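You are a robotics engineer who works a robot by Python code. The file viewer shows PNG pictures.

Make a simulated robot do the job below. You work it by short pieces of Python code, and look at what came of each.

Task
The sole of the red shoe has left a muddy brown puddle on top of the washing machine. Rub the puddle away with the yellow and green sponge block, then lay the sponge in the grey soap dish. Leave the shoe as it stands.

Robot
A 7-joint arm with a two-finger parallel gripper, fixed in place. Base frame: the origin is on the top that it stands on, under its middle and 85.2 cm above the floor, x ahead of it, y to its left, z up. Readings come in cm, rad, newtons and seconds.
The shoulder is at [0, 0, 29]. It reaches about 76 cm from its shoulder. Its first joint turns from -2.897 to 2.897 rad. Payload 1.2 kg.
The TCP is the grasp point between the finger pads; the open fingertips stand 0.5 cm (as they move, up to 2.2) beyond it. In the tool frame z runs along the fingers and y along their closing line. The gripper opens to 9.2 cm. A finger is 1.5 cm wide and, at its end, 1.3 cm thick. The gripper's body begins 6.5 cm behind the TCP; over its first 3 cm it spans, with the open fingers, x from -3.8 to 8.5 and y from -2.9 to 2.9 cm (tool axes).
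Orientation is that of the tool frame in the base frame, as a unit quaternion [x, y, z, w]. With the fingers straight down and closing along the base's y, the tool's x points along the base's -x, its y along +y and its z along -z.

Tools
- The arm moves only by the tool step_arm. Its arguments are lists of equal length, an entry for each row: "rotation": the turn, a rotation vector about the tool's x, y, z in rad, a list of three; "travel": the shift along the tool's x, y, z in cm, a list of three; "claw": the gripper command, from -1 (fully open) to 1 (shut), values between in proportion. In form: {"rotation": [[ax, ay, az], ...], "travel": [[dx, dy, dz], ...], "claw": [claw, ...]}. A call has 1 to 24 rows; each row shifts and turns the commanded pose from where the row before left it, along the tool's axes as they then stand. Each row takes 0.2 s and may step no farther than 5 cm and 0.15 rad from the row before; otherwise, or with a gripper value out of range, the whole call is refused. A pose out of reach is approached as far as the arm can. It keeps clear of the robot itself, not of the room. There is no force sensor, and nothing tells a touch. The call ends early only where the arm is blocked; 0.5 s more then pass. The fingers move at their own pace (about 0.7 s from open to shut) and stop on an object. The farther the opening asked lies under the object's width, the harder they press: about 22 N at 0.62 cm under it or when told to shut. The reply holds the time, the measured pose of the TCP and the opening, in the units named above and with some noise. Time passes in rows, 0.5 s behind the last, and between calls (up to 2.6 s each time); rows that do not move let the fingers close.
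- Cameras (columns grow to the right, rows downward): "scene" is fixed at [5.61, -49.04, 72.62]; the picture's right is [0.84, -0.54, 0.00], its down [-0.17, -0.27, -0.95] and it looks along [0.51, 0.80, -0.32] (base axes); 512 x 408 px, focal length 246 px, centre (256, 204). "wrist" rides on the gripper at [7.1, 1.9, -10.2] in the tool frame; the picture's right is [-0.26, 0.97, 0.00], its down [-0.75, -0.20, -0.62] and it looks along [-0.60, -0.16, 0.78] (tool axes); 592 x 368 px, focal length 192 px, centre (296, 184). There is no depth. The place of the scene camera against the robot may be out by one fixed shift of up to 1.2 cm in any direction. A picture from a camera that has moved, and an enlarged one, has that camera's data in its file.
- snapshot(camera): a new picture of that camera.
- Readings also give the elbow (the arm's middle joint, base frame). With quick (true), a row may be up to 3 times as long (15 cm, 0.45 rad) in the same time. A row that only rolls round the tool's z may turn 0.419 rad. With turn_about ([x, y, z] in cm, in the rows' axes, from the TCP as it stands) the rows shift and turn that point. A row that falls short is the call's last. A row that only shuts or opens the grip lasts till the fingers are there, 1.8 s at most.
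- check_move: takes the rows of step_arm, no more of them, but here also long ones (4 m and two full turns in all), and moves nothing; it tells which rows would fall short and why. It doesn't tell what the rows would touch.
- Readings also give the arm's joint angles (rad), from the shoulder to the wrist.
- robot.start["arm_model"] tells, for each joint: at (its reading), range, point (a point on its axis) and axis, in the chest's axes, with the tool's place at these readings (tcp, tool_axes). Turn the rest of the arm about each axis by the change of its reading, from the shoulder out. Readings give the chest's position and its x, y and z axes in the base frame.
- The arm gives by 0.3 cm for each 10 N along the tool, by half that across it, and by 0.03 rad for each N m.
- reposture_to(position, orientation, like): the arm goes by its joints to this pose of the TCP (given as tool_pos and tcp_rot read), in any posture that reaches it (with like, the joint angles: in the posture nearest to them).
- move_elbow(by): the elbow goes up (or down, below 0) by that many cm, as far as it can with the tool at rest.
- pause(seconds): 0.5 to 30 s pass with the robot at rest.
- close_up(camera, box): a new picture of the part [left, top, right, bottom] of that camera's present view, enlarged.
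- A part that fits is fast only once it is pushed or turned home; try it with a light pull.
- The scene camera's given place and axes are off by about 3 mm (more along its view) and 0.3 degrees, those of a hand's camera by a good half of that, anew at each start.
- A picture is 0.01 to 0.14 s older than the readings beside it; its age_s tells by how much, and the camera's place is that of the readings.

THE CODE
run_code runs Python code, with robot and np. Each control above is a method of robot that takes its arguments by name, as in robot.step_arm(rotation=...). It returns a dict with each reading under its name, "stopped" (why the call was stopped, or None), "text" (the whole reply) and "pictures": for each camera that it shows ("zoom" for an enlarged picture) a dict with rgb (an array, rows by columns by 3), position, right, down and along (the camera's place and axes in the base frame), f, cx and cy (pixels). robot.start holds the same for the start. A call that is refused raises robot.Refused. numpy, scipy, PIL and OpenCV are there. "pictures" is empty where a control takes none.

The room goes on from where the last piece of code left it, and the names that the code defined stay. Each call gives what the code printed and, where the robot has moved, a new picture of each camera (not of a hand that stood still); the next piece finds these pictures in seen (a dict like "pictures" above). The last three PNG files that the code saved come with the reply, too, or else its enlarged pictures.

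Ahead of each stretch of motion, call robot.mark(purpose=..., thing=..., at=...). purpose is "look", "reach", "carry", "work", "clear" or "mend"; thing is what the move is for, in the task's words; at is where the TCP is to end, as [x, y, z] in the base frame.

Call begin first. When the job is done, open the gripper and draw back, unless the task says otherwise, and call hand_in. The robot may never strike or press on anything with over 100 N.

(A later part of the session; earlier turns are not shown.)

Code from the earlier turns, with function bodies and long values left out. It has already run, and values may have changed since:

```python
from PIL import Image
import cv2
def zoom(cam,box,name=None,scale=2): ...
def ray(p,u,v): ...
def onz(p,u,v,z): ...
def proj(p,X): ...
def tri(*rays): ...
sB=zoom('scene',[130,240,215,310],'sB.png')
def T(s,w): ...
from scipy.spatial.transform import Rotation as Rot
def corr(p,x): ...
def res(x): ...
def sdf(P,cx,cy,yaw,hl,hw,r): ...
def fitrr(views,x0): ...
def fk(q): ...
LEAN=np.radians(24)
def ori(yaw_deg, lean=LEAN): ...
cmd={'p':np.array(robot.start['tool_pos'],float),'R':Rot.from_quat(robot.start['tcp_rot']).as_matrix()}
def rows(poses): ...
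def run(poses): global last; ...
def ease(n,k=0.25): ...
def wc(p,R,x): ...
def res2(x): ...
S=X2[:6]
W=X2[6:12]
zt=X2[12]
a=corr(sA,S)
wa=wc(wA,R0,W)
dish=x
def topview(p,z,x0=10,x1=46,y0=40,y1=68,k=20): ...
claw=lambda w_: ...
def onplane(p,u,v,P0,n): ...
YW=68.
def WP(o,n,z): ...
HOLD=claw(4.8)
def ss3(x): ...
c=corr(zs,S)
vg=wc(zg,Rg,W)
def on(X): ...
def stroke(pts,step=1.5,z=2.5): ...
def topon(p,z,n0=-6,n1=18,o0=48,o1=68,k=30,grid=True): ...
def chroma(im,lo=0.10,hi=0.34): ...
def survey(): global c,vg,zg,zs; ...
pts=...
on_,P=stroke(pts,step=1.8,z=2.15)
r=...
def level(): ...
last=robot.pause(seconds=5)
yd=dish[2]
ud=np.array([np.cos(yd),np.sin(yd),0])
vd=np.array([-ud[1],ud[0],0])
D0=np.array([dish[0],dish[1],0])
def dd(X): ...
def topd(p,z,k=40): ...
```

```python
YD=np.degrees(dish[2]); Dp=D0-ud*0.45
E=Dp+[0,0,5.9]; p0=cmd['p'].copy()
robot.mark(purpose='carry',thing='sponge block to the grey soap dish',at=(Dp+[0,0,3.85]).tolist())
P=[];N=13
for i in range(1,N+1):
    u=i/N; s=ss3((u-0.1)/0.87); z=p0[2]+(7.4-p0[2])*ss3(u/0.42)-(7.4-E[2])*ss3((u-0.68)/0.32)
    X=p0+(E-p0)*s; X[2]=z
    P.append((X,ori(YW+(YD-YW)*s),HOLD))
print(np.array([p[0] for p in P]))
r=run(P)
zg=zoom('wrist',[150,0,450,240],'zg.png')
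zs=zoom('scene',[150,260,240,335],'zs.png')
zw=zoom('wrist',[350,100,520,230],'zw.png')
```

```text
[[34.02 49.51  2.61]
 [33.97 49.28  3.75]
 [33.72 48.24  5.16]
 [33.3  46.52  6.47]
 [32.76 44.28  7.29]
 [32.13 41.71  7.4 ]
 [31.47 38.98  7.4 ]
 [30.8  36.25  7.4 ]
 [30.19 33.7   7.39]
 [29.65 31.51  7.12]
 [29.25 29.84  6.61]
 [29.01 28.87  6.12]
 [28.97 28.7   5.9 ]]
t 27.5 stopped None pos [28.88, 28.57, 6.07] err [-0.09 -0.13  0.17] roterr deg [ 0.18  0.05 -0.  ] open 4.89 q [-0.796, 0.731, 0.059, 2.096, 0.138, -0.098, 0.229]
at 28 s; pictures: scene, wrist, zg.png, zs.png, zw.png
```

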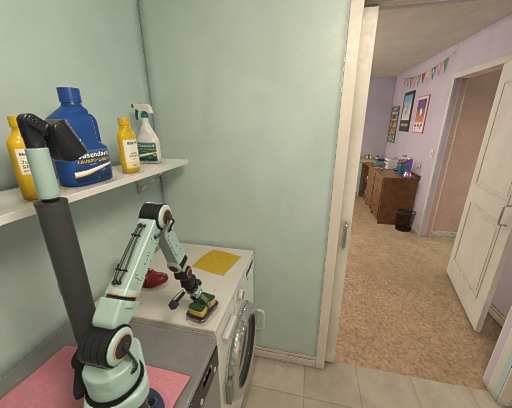

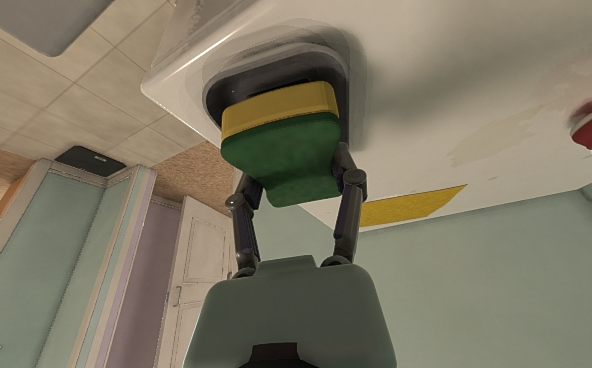

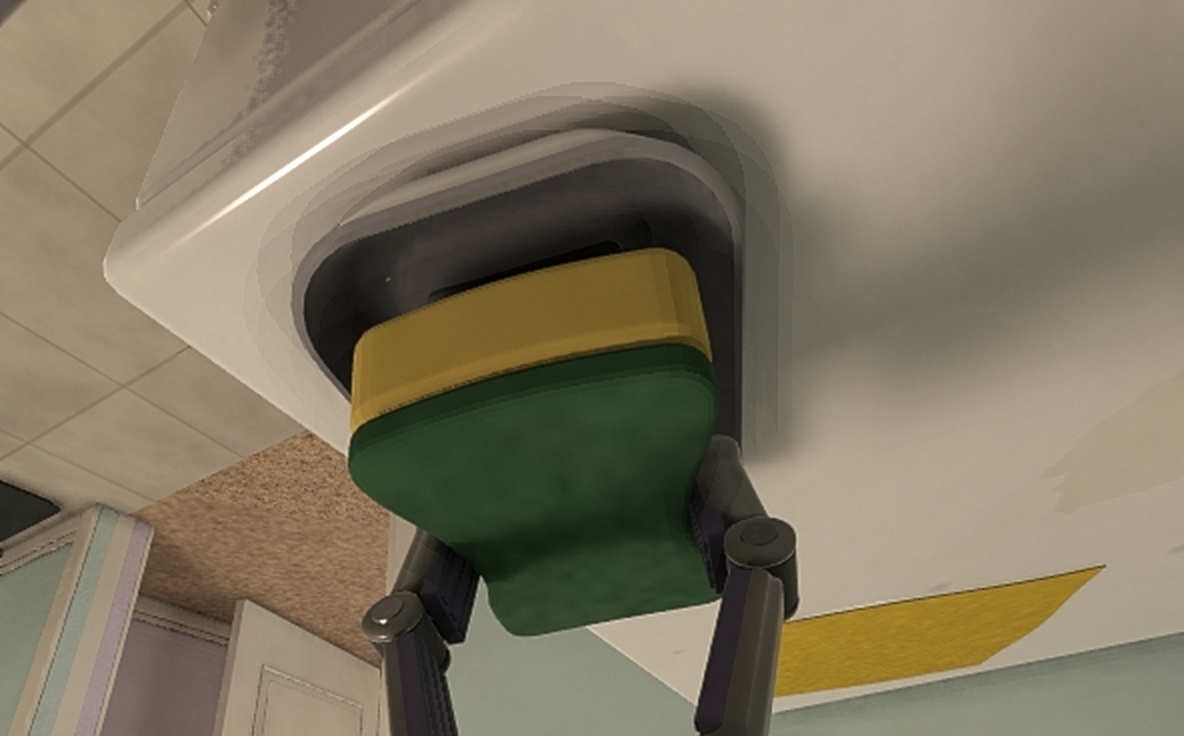

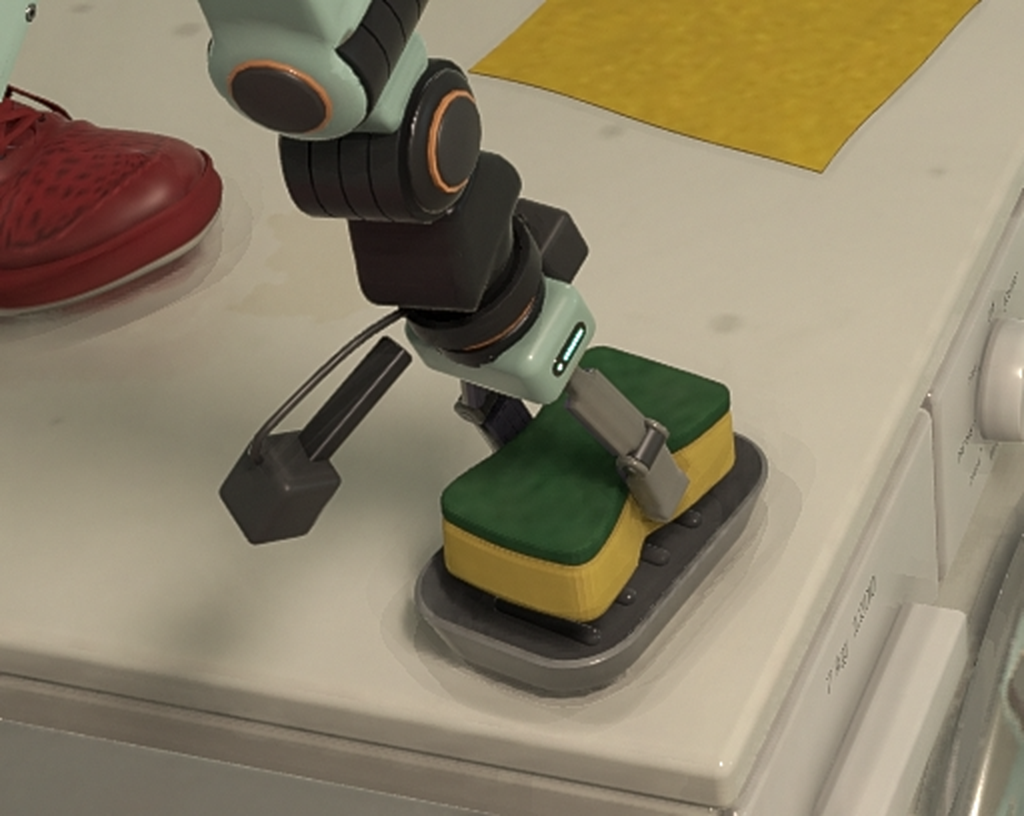

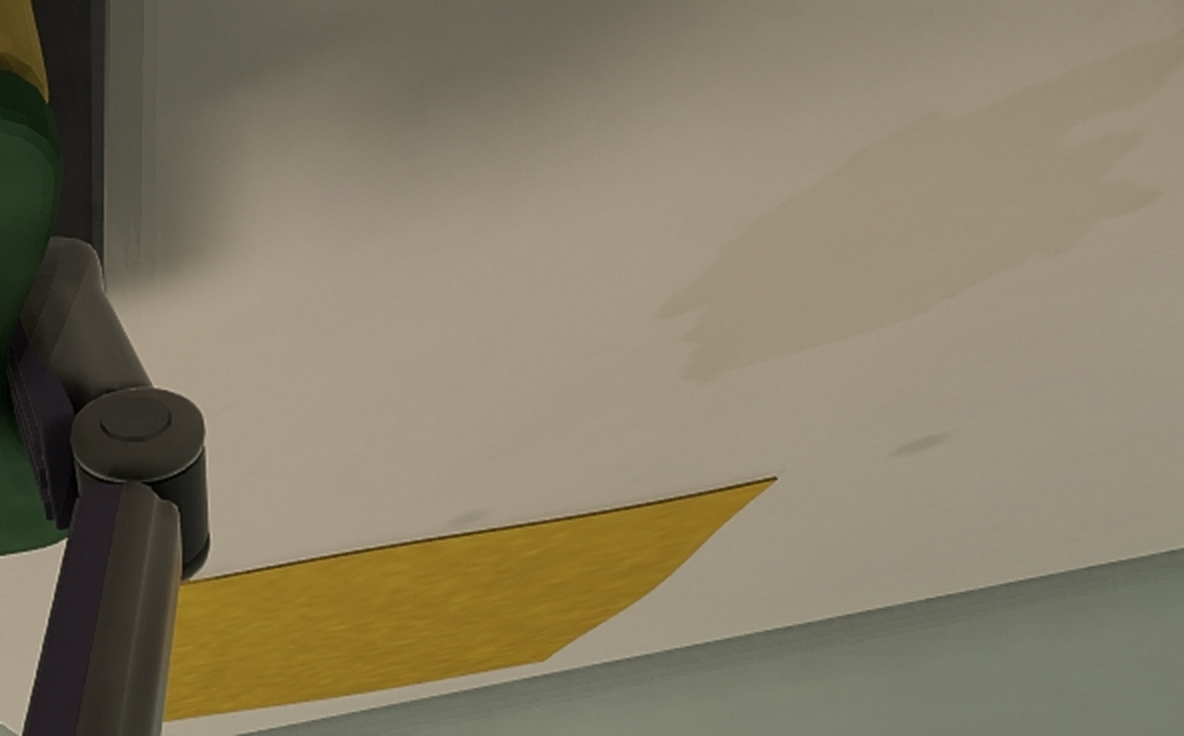

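```python
Rg=Rot.from_quat(last['tcp_rot']).as_matrix(); pg=np.array(last['tool_pos'])
c=corr(zs,S); vg=wc(zg,Rg,W)
print('tcp',dd(pg))
rim=[(292,300),(305,262),(340,228),(450,190),(600,143),(650,138),(700,160),(738,210),(743,300),(742,420),(320,365)]
Pp=np.array([onz(vg,u/2,v/2,1.93) for u,v in rim]); print(sdf(Pp,*dish[:6]))
for k,s_,w_ in [('bottom near right',(590,620),(365,332)),('bottom near left',(450,572),(675,252)),('top far right',(726,388),(505,628)),('green near right',(582,565),(358,425))]:
    X,e=tri(ray(c,s_[0]/2,s_[1]/2),ray(vg,w_[0]/2,w_[1]/2)); print(k,dd(X),e)
X=onplane(c,662/2,522/2,pg-vd*3.7,vd); print('fingertip',dd(X))
X=onplane(c,688/2,490/2,pg-vd*3.7,vd); print('fingertip2',dd(X))
```

```text
tcp [-0.59 -0.06  6.07]
[ 0.21  0.   -0.18 -0.3  -0.34 -0.32 -0.34 -0.23 -0.17 -0.19  0.36]
bottom near right [-4.5  -3.04  2.75] [0.033662009775115666, 0.03366200977511494]
bottom near left [-4.34  2.91  2.66] [0.1601078353111434, 0.1601078353111282]
top far right [ 3.87 -3.35  5.94] [0.2025573766402735, 0.20255737664028142]
green near right [-4.57 -2.98  5.12] [0.040598793376612784, 0.04059879337661651]
fingertip [-1.07 -3.76  4.31]
fingertip2 [ 0.57 -3.76  4.39]
at 28 s; pictures: none, as the robot has not moved
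```

```python
p0=cmd['p'].copy(); E=p0+ud*0.3-vd*0.12; E[2]=3.72
robot.mark(purpose='carry',thing='sponge block into the grey soap dish',at=E.tolist())
P=[(p0+(E-p0)*s,ori(YD),HOLD) for s in (0.25,0.6,0.88,1.0)]
r=run(P)
zg=zoom('wrist',[150,0,450,240],'zg.png')
zs=zoom('scene',[170,275,235,330],'zs.png')
```

```text
t 28.6 stopped None pos [29.38, 28.77, 3.86] err [0.09 0.01 0.14] roterr deg [ 0.18  0.05 -0.  ] open 4.93 q [-0.794, 0.806, 0.058, 2.063, 0.136, -0.138, 0.227]
at 29 s; pictures: scene, wrist, zg.png, zs.png
```

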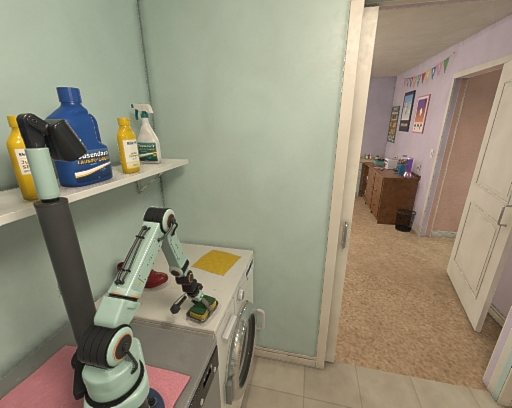

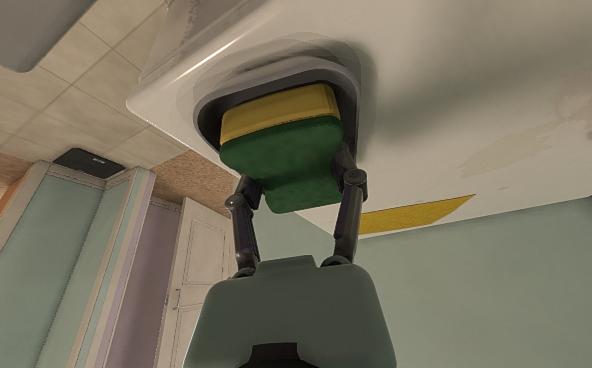

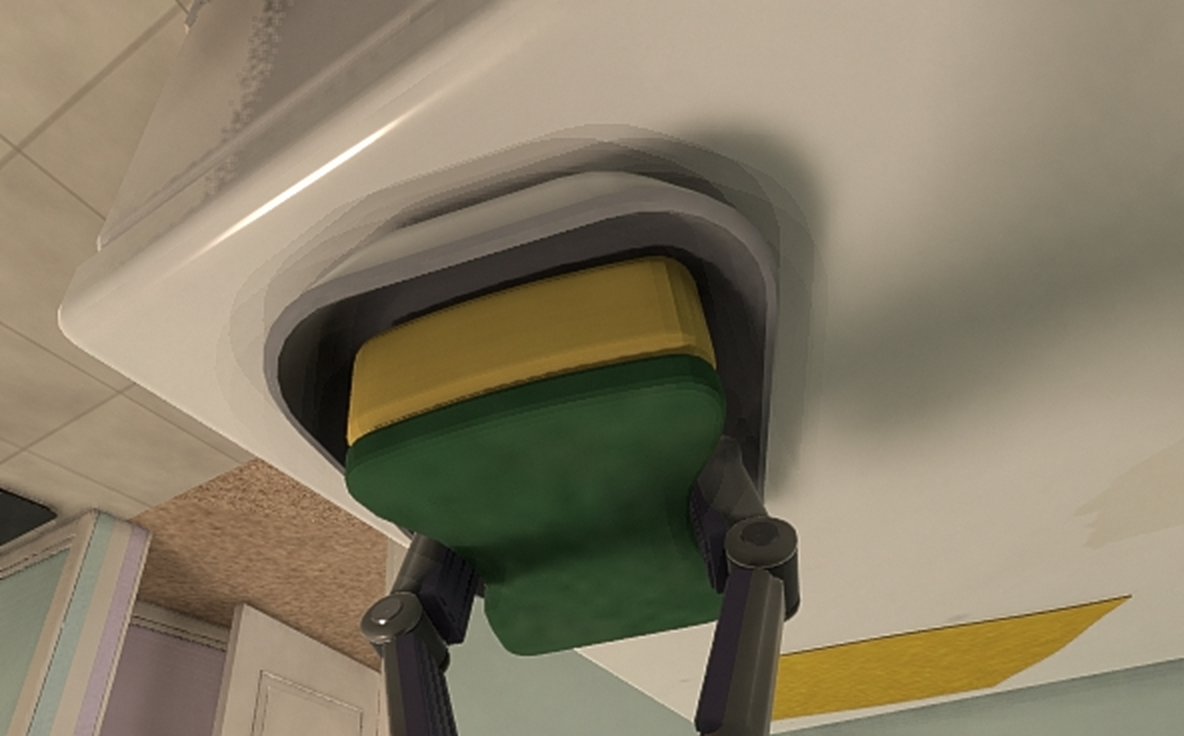

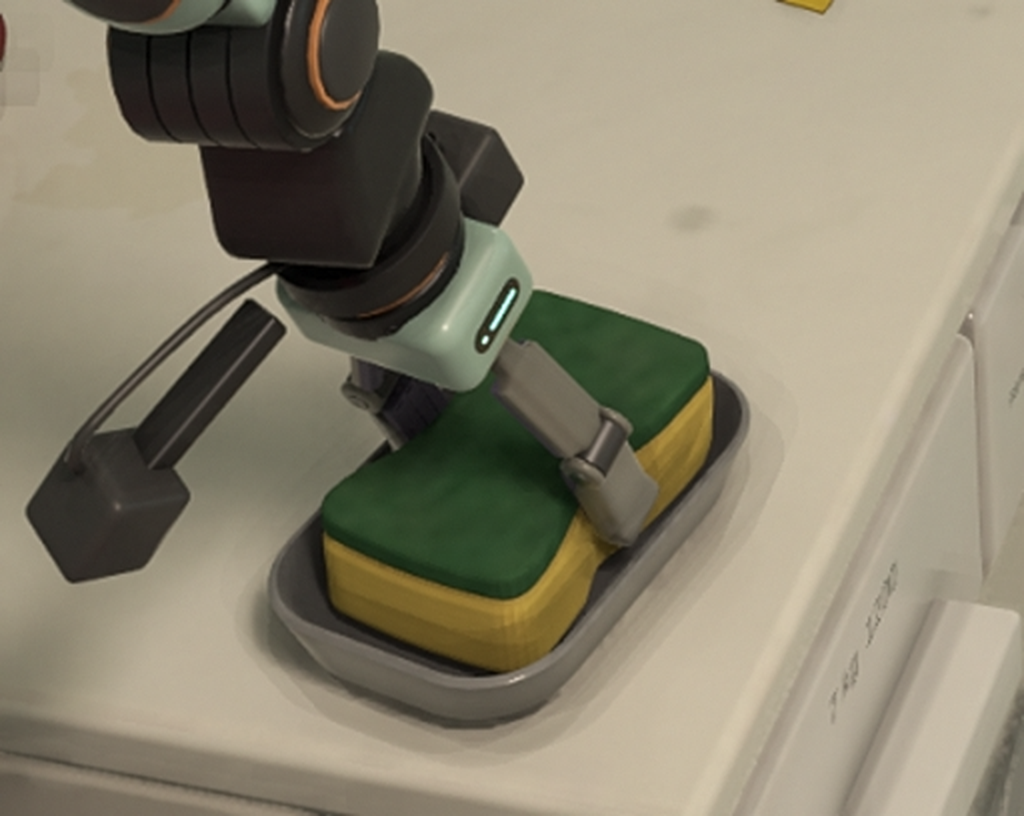

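```python
p0=cmd['p'].copy(); E=p0-ud*3+np.array([1.0,-2.0,14])
robot.mark(purpose='clear',thing='sponge block in the grey soap dish',at=E.tolist())
P=[(p0,ori(YD),claw(6.6)),(p0+[0,0,0.1],ori(YD),claw(8.2)),(p0+[0,0,0.3],ori(YD),-1),(p0+[0,0,0.8],ori(YD),-1)]
p1=P[-1][0]
for s in ease(7,0.3):
    X=p1+(E-p1)*np.array([s*s,s*s,s]); P.append((X,ori(YD,LEAN*(1-0.4*s*s)),-1))
r=run(P)
zs=zoom('scene',[140,255,240,335],'zs.png')
zg=zoom('wrist',[180,0,592,220],'zg.png')
```

```text
t 32.0 stopped None pos [27.58, 25.1, 17.85] err [-0.21  0.01  0.13] roterr deg [ 0.2  -0.07  0.09] open 9.17 q [-0.719, 0.344, 0.061, 2.091, 0.072, 0.457, 0.143]
at 32 s; pictures: scene, wrist, zs.png, zg.png
```

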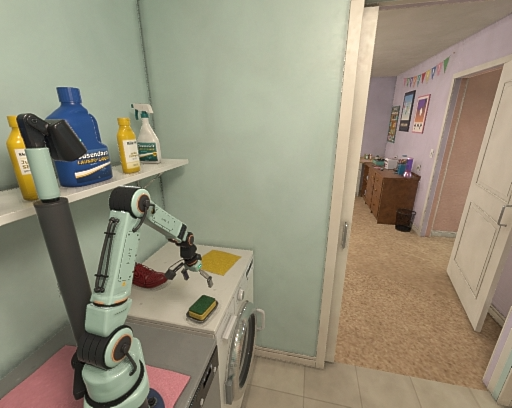

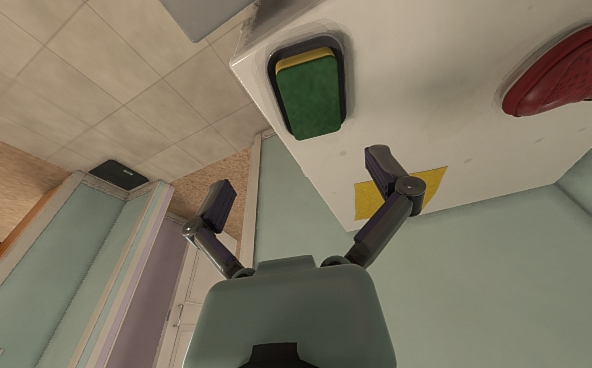

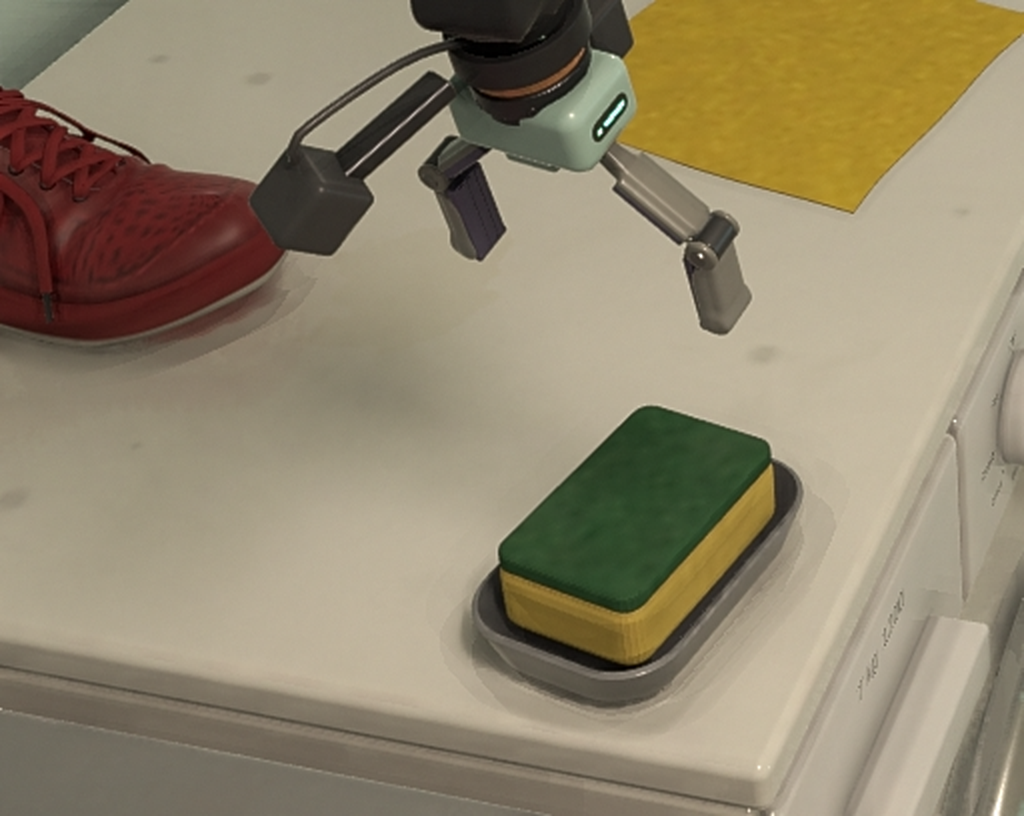

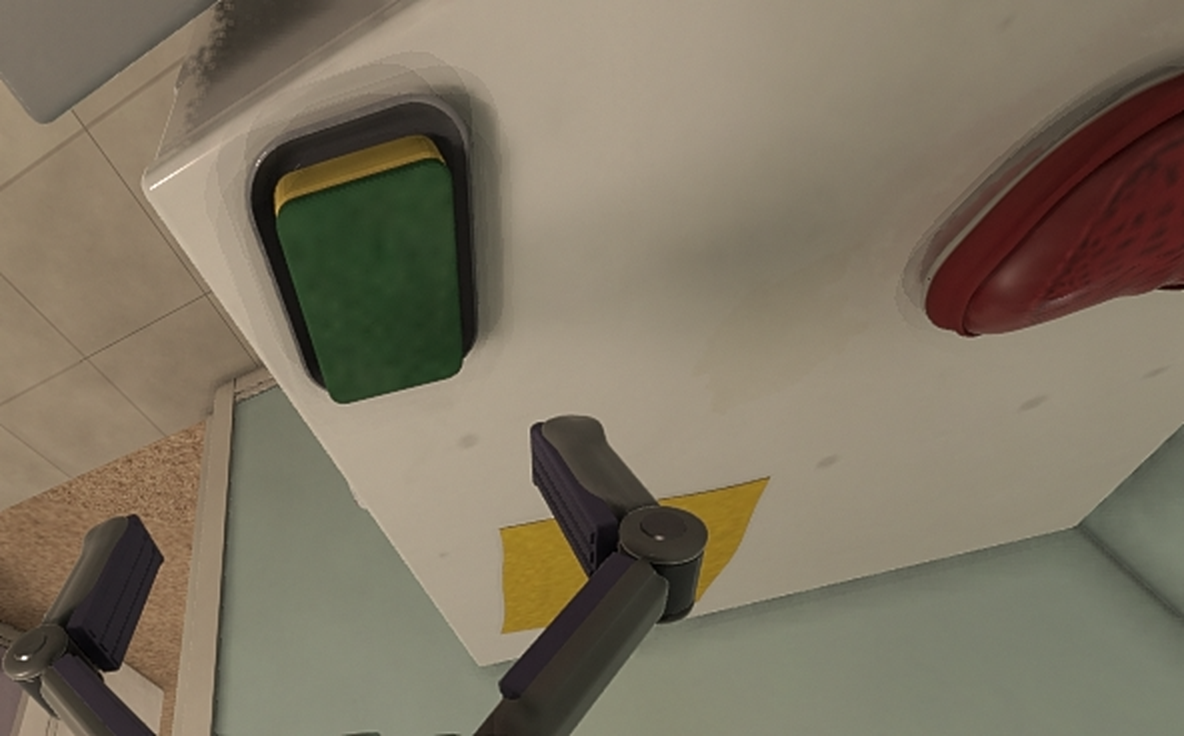

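```python
last=robot.pause(seconds=4)
robot.snapshot(camera='wrist'); robot.snapshot(camera='scene')
zg=zoom('wrist',[380,40,540,180])
zs=zoom('scene',[130,240,215,310]); survey(); level()
Image.fromarray(np.hstack([sB['rgb'],zs['rgb']])).save('cmp.png')
```

```text
[[20.3 19.6 21.4 21.3 17.8 19.8]
 [20.7 19.5 21.2 21.  17.8 20. ]]
at 36 s; pictures: scene, wrist, top.png, cmp.png
```

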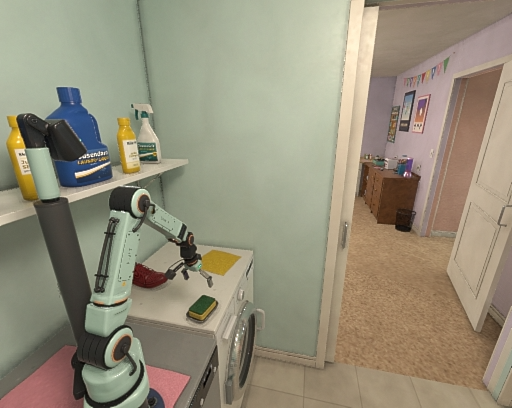

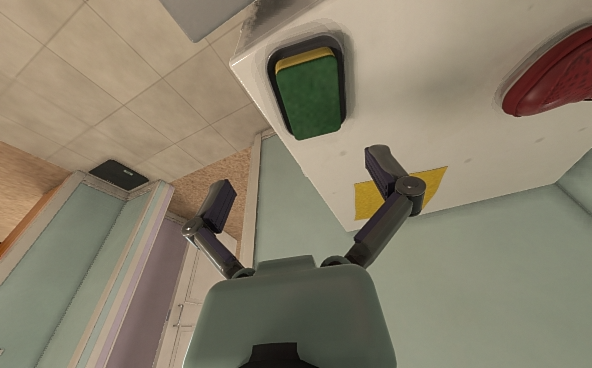

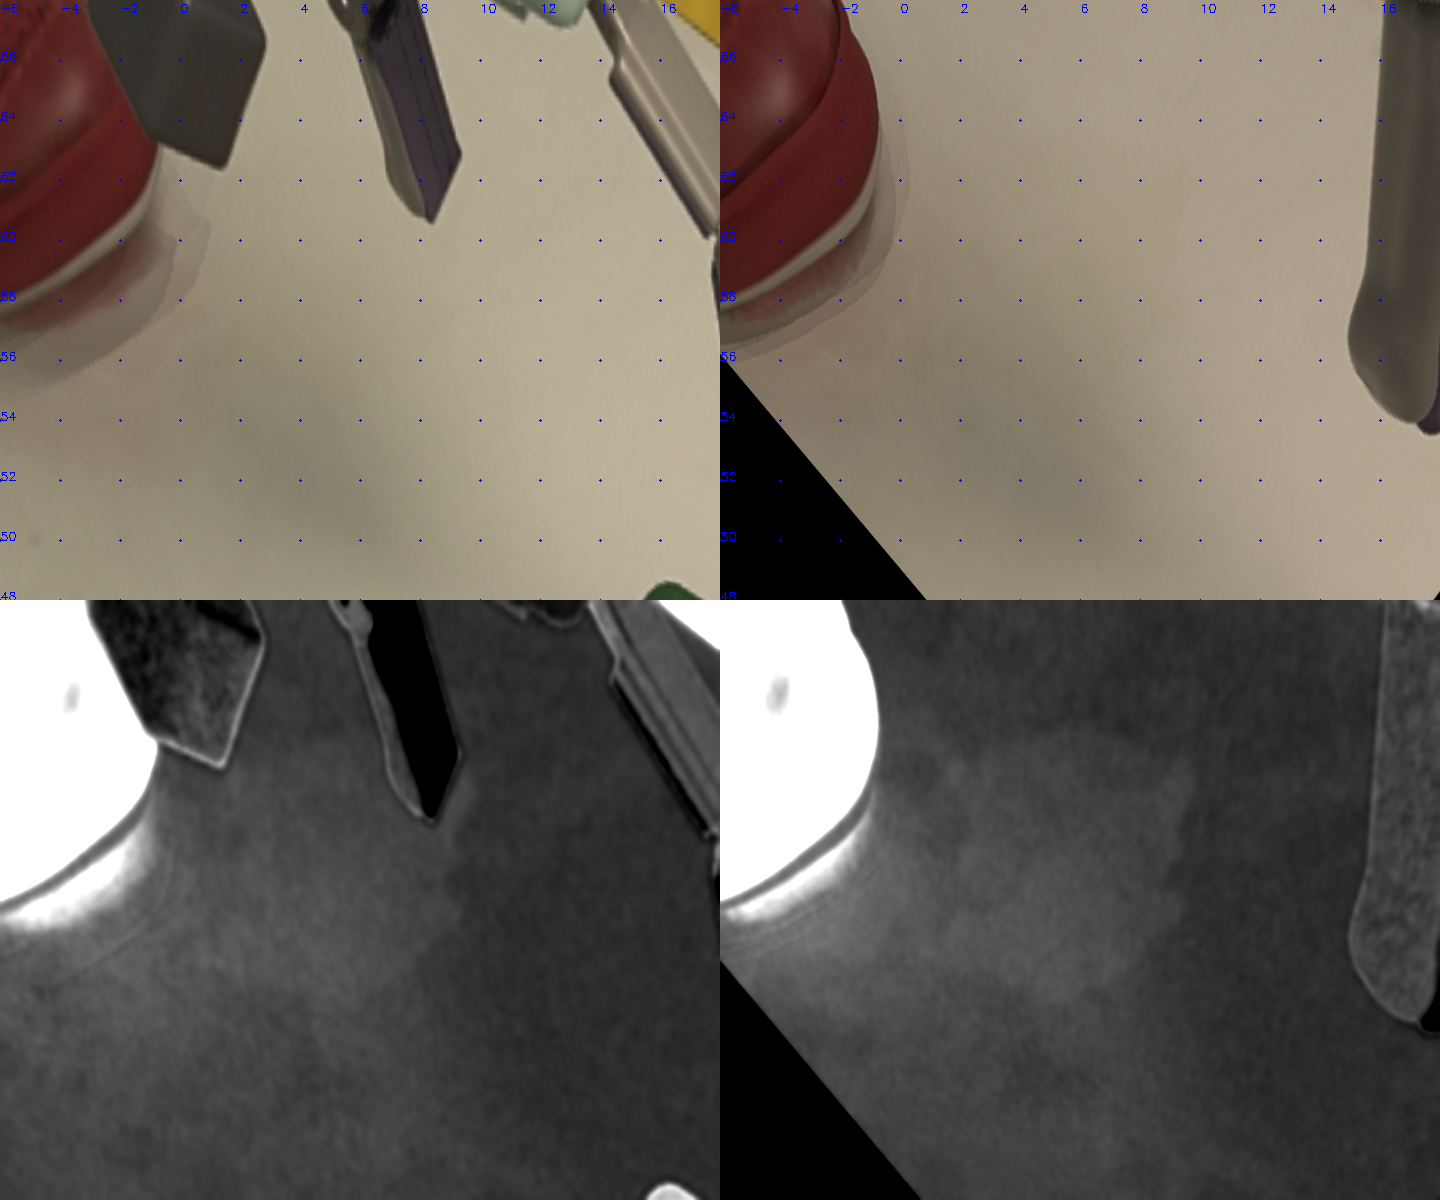

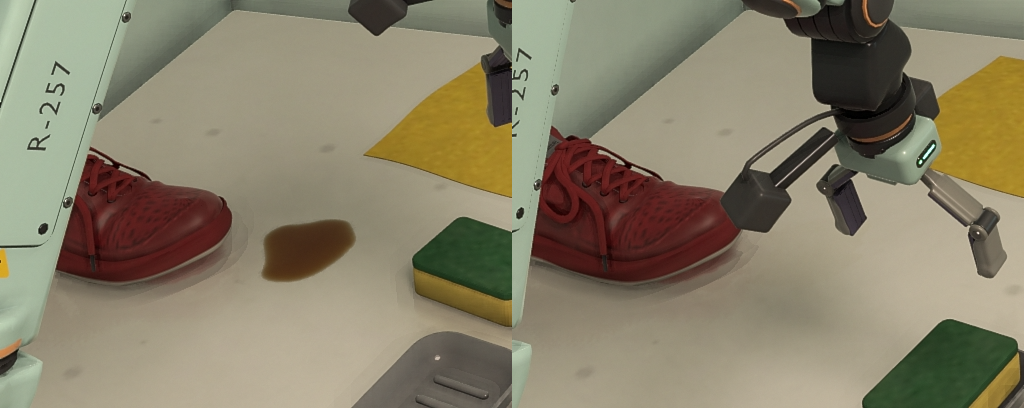

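Request:
hand_in()

```text
Handed in.
```

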